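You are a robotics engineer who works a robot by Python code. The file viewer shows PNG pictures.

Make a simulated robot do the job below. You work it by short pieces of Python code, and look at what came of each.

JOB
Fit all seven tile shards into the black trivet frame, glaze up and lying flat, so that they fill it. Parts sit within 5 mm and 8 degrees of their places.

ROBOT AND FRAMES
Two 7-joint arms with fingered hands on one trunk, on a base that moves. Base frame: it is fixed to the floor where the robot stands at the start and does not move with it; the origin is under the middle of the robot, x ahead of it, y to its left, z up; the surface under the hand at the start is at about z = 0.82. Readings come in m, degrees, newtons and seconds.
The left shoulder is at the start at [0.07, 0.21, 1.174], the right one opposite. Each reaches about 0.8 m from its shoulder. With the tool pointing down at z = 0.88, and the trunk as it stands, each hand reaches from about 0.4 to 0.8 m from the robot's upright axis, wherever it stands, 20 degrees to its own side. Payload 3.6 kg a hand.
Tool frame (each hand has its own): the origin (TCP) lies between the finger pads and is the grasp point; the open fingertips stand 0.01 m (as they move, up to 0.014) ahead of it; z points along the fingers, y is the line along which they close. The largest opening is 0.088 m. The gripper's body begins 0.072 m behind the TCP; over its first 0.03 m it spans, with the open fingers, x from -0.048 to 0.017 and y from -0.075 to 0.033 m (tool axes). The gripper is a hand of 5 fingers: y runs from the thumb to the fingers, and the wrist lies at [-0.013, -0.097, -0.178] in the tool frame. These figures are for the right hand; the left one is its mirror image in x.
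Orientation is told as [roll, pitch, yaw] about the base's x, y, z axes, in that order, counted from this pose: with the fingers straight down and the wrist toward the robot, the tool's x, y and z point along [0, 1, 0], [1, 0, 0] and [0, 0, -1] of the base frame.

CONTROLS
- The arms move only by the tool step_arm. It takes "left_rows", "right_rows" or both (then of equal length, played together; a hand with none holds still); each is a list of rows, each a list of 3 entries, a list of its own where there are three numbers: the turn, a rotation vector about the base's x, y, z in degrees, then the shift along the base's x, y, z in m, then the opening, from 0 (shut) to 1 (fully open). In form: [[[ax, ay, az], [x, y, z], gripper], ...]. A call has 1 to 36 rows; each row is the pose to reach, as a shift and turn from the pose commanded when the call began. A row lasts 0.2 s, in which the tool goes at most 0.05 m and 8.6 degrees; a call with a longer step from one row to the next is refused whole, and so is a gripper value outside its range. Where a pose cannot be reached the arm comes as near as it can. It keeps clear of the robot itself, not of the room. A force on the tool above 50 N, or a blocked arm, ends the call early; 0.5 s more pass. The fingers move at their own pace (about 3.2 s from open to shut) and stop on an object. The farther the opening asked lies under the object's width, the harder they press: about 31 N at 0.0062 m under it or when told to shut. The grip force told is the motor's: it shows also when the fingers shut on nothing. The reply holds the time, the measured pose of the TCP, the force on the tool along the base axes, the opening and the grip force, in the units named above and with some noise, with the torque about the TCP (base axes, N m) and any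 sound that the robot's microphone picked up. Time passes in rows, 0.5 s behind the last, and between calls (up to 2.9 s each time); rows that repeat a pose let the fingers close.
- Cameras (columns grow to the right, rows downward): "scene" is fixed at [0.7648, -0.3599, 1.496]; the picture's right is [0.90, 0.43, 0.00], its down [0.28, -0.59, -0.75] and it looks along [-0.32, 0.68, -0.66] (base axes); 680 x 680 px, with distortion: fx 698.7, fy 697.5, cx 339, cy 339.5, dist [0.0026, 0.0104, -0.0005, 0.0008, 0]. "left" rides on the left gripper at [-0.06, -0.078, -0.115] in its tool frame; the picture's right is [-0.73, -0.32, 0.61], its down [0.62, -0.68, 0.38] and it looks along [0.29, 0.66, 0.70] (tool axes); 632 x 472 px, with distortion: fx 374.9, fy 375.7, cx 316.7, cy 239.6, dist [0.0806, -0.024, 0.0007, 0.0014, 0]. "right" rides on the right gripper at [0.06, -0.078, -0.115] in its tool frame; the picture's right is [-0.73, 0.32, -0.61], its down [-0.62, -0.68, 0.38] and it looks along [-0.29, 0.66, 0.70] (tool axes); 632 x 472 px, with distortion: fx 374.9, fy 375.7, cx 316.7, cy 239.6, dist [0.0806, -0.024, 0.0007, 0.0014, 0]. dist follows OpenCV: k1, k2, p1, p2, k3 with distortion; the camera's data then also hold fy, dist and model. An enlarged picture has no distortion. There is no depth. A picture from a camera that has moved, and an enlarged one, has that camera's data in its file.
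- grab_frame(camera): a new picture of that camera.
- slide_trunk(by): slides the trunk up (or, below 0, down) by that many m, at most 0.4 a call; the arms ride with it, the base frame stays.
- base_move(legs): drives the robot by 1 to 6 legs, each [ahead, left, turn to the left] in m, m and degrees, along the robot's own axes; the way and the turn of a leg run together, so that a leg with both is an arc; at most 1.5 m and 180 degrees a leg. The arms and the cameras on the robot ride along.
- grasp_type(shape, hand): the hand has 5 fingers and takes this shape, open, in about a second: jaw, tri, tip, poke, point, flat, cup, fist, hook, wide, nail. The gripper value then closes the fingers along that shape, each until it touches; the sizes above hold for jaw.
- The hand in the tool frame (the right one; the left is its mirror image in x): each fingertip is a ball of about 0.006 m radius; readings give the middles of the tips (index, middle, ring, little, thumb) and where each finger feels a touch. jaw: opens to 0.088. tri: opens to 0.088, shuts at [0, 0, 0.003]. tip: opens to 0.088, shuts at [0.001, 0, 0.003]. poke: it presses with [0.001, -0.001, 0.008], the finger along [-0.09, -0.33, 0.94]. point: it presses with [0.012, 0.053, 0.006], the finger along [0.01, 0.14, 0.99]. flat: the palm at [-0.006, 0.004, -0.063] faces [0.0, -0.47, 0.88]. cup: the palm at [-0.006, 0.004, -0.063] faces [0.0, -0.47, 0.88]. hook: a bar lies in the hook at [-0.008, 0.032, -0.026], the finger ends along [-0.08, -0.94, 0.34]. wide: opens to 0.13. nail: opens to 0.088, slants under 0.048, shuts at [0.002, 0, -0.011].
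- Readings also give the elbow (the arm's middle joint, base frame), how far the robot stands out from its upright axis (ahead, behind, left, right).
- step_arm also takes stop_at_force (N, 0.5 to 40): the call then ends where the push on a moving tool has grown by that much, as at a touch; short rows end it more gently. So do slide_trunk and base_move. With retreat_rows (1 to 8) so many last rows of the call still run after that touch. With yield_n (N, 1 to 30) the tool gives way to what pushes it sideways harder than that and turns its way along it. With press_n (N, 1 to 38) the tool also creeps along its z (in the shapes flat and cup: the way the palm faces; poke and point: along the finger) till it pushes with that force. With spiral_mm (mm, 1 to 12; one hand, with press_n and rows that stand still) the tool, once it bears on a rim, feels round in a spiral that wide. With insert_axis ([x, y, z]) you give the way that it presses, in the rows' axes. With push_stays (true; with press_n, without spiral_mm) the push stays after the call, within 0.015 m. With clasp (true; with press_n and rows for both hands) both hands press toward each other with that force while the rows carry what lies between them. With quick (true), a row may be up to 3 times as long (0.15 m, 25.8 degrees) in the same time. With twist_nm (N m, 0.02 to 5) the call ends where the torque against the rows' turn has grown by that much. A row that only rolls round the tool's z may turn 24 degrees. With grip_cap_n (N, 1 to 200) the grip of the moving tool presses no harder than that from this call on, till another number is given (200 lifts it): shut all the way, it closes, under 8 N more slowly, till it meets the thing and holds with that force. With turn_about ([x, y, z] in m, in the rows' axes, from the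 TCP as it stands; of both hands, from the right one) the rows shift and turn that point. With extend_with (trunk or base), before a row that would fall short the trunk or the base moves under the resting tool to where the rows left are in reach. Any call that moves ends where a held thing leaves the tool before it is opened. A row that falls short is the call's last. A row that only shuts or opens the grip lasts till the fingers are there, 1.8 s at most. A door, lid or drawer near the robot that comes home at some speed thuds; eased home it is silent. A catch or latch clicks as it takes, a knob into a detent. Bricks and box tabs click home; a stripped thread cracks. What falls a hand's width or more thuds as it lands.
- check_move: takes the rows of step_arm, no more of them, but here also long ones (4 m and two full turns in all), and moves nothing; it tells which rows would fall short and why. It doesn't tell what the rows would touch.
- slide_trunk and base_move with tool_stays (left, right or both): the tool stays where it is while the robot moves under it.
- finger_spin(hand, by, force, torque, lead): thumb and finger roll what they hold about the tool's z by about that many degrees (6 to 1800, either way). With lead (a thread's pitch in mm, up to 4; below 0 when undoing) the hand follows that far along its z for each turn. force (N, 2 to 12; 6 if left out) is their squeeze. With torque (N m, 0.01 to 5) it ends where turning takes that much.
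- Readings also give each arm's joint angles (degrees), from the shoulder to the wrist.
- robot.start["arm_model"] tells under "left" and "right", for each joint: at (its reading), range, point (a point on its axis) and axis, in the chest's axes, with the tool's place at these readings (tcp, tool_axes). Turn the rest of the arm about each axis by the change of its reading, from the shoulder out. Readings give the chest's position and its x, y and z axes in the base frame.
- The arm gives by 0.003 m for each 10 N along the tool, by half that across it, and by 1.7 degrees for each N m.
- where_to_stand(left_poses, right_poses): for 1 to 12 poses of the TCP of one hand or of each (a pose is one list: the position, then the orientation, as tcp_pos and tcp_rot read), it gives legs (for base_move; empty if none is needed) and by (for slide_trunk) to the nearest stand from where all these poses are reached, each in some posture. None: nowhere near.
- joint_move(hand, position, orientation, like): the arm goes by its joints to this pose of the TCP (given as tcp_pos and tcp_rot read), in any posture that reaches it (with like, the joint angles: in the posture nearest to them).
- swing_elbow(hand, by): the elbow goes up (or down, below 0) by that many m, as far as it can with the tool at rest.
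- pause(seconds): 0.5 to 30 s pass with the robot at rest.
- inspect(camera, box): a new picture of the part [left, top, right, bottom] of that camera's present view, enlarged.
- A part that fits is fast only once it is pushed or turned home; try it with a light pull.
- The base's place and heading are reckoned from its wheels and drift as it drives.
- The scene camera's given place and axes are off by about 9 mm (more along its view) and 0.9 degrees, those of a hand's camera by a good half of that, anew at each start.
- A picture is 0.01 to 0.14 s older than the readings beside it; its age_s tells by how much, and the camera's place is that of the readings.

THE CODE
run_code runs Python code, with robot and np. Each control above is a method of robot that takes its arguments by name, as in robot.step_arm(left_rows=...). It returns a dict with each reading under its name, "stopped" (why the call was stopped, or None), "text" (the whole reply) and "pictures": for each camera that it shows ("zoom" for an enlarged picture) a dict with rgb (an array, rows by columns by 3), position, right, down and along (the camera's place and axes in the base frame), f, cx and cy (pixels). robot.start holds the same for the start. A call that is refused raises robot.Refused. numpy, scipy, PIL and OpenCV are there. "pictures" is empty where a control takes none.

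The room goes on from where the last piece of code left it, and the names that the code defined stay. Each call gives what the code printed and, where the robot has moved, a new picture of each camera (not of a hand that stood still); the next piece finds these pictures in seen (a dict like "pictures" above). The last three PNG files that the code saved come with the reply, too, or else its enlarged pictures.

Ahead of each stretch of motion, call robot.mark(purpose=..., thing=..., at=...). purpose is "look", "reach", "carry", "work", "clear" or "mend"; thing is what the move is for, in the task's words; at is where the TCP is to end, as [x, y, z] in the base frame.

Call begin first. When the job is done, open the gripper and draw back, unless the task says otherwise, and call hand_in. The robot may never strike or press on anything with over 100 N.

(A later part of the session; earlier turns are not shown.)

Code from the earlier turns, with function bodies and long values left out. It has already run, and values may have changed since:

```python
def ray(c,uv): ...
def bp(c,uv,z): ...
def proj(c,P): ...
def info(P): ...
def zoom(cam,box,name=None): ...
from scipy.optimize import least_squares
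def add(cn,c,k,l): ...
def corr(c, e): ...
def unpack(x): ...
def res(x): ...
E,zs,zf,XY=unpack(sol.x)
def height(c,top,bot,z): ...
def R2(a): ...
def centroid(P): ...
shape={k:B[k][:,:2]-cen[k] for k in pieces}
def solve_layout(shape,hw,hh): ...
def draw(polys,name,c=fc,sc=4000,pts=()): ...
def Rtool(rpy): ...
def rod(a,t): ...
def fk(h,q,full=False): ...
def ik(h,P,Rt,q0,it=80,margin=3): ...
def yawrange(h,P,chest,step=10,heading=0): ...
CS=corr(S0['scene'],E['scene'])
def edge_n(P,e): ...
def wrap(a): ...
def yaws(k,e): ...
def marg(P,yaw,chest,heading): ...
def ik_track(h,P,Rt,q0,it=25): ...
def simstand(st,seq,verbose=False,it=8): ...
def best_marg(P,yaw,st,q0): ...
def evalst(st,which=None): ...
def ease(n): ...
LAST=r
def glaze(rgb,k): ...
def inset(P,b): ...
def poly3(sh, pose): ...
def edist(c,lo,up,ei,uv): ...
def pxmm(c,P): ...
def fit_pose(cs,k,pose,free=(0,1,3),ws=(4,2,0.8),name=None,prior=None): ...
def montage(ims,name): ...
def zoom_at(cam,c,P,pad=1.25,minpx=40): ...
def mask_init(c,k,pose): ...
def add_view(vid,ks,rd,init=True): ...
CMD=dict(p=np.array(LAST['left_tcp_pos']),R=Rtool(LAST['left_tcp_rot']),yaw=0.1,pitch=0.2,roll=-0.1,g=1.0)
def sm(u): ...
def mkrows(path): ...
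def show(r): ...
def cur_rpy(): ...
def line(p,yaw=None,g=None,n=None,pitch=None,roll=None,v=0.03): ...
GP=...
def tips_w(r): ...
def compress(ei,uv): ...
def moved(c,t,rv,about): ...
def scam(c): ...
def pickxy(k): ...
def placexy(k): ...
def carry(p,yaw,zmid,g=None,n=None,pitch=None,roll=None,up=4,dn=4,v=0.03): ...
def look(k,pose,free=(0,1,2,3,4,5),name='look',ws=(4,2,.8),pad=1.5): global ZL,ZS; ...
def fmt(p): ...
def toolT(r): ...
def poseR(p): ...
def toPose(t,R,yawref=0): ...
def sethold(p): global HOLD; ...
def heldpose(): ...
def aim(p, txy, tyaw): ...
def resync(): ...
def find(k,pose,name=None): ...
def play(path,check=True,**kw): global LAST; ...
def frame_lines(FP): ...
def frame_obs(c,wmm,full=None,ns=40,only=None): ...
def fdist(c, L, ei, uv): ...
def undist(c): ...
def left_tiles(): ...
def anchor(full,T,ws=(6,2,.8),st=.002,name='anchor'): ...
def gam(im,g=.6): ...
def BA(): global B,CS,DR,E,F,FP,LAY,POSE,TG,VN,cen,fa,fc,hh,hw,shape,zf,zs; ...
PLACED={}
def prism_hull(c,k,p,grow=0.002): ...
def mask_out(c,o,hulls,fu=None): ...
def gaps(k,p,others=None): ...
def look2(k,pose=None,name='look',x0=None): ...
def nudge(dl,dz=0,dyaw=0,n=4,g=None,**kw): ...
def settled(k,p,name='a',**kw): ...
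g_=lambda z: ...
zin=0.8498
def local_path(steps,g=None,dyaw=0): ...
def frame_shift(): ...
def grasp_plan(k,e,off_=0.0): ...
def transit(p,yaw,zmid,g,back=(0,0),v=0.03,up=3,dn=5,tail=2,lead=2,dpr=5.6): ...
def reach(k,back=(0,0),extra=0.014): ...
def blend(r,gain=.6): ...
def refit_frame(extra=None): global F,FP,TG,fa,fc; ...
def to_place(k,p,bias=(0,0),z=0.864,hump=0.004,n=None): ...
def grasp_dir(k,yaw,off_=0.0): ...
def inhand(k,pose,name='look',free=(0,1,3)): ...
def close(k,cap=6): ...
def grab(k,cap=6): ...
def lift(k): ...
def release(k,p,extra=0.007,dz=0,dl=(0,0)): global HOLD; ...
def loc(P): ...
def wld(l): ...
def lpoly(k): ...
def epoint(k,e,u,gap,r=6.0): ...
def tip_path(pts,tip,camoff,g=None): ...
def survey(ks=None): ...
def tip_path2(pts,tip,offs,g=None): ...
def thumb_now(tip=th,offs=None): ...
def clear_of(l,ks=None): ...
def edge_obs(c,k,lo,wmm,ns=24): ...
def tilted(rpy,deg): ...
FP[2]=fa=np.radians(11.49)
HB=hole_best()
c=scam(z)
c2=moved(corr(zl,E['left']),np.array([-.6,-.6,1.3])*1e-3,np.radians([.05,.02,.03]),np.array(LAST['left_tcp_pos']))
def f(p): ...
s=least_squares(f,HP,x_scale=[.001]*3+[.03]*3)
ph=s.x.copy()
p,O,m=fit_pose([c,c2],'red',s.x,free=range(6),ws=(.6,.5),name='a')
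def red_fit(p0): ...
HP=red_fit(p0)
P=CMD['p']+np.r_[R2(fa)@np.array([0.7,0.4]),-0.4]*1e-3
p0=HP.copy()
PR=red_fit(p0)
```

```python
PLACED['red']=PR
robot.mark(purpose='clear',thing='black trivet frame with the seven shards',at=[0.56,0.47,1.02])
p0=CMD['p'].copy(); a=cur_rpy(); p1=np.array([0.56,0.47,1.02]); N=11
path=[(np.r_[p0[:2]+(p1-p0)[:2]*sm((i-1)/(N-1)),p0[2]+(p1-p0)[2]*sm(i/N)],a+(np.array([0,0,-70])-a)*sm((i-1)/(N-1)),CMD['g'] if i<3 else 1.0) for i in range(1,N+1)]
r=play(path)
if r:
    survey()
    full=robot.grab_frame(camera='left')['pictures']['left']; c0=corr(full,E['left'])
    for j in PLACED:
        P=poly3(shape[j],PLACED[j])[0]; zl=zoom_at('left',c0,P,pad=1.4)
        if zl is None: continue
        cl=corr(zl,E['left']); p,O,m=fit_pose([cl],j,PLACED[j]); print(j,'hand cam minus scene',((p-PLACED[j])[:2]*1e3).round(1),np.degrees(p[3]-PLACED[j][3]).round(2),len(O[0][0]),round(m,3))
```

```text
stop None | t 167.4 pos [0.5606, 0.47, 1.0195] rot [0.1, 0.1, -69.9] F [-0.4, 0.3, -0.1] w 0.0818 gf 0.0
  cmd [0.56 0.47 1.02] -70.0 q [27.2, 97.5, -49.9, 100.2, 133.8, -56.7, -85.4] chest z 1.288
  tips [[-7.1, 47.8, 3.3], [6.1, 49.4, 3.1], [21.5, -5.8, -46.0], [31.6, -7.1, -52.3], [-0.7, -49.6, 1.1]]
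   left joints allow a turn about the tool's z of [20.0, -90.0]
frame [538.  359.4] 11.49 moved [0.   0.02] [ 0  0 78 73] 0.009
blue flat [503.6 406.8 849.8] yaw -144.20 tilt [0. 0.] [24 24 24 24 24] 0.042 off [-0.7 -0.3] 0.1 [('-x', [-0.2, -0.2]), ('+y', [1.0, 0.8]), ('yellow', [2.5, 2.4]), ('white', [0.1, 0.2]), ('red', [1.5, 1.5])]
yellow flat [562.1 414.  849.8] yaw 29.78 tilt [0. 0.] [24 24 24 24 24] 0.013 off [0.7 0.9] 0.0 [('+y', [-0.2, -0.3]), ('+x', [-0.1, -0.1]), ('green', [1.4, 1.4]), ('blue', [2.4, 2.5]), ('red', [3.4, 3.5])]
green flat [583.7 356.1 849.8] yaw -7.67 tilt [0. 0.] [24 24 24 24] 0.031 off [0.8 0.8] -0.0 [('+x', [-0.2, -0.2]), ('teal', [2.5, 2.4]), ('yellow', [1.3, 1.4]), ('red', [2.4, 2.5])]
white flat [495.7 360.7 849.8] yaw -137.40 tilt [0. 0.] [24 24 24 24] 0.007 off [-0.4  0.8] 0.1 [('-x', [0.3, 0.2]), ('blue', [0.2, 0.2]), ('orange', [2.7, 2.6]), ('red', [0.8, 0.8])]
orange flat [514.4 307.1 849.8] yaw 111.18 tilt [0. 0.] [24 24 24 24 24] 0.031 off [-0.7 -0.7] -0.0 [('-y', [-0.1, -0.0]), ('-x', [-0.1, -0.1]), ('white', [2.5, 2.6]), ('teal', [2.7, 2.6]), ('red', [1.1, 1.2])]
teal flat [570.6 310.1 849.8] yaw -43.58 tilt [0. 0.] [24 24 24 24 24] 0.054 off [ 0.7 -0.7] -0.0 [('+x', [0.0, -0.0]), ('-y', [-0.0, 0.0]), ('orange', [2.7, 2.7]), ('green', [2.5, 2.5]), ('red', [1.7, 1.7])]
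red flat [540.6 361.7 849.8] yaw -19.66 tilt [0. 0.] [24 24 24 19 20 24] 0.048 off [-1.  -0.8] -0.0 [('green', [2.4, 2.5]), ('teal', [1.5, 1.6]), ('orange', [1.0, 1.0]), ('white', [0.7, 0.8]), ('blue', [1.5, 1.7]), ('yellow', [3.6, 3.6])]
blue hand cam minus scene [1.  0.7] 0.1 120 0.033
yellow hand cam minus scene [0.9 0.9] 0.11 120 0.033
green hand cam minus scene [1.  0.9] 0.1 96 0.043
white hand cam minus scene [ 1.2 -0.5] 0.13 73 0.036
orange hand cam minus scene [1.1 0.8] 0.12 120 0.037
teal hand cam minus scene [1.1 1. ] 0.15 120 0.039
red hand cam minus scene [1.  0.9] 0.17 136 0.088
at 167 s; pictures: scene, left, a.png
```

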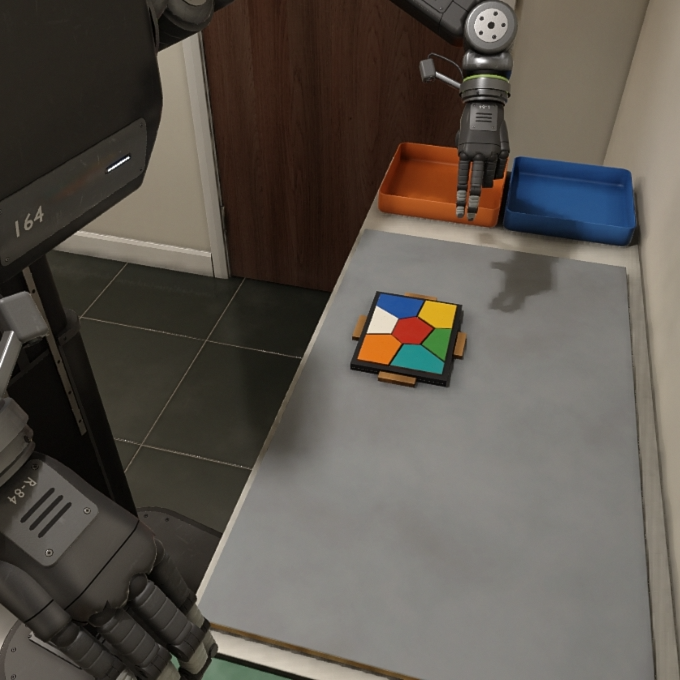

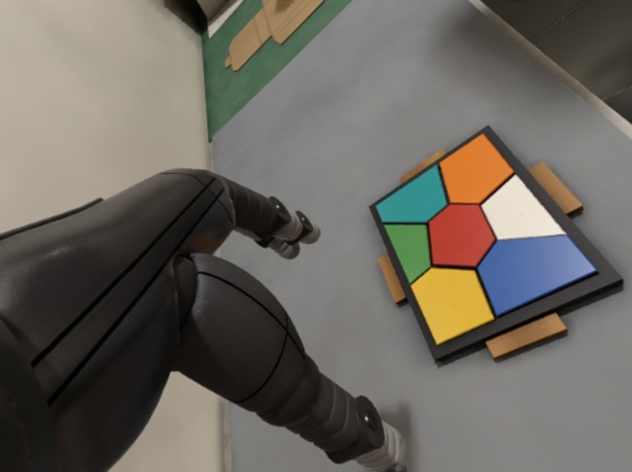

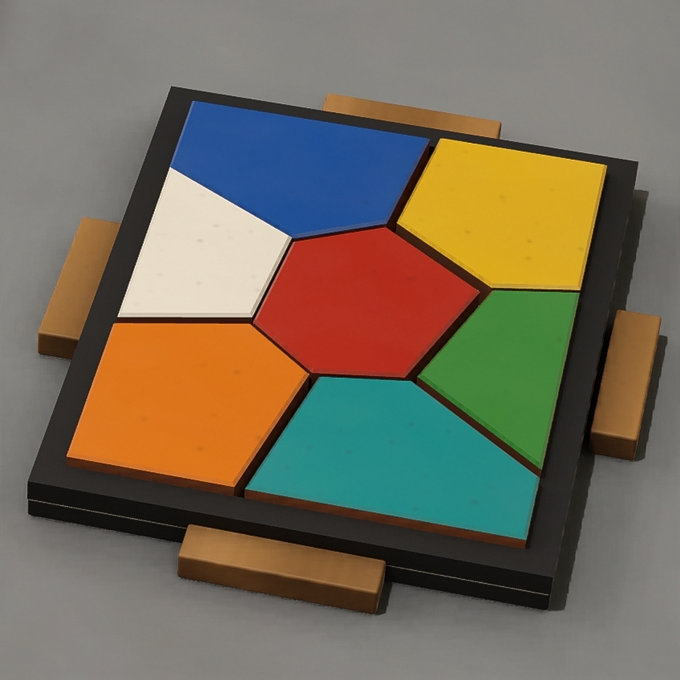

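Request:
hand_in()

```text
Handed in.
```

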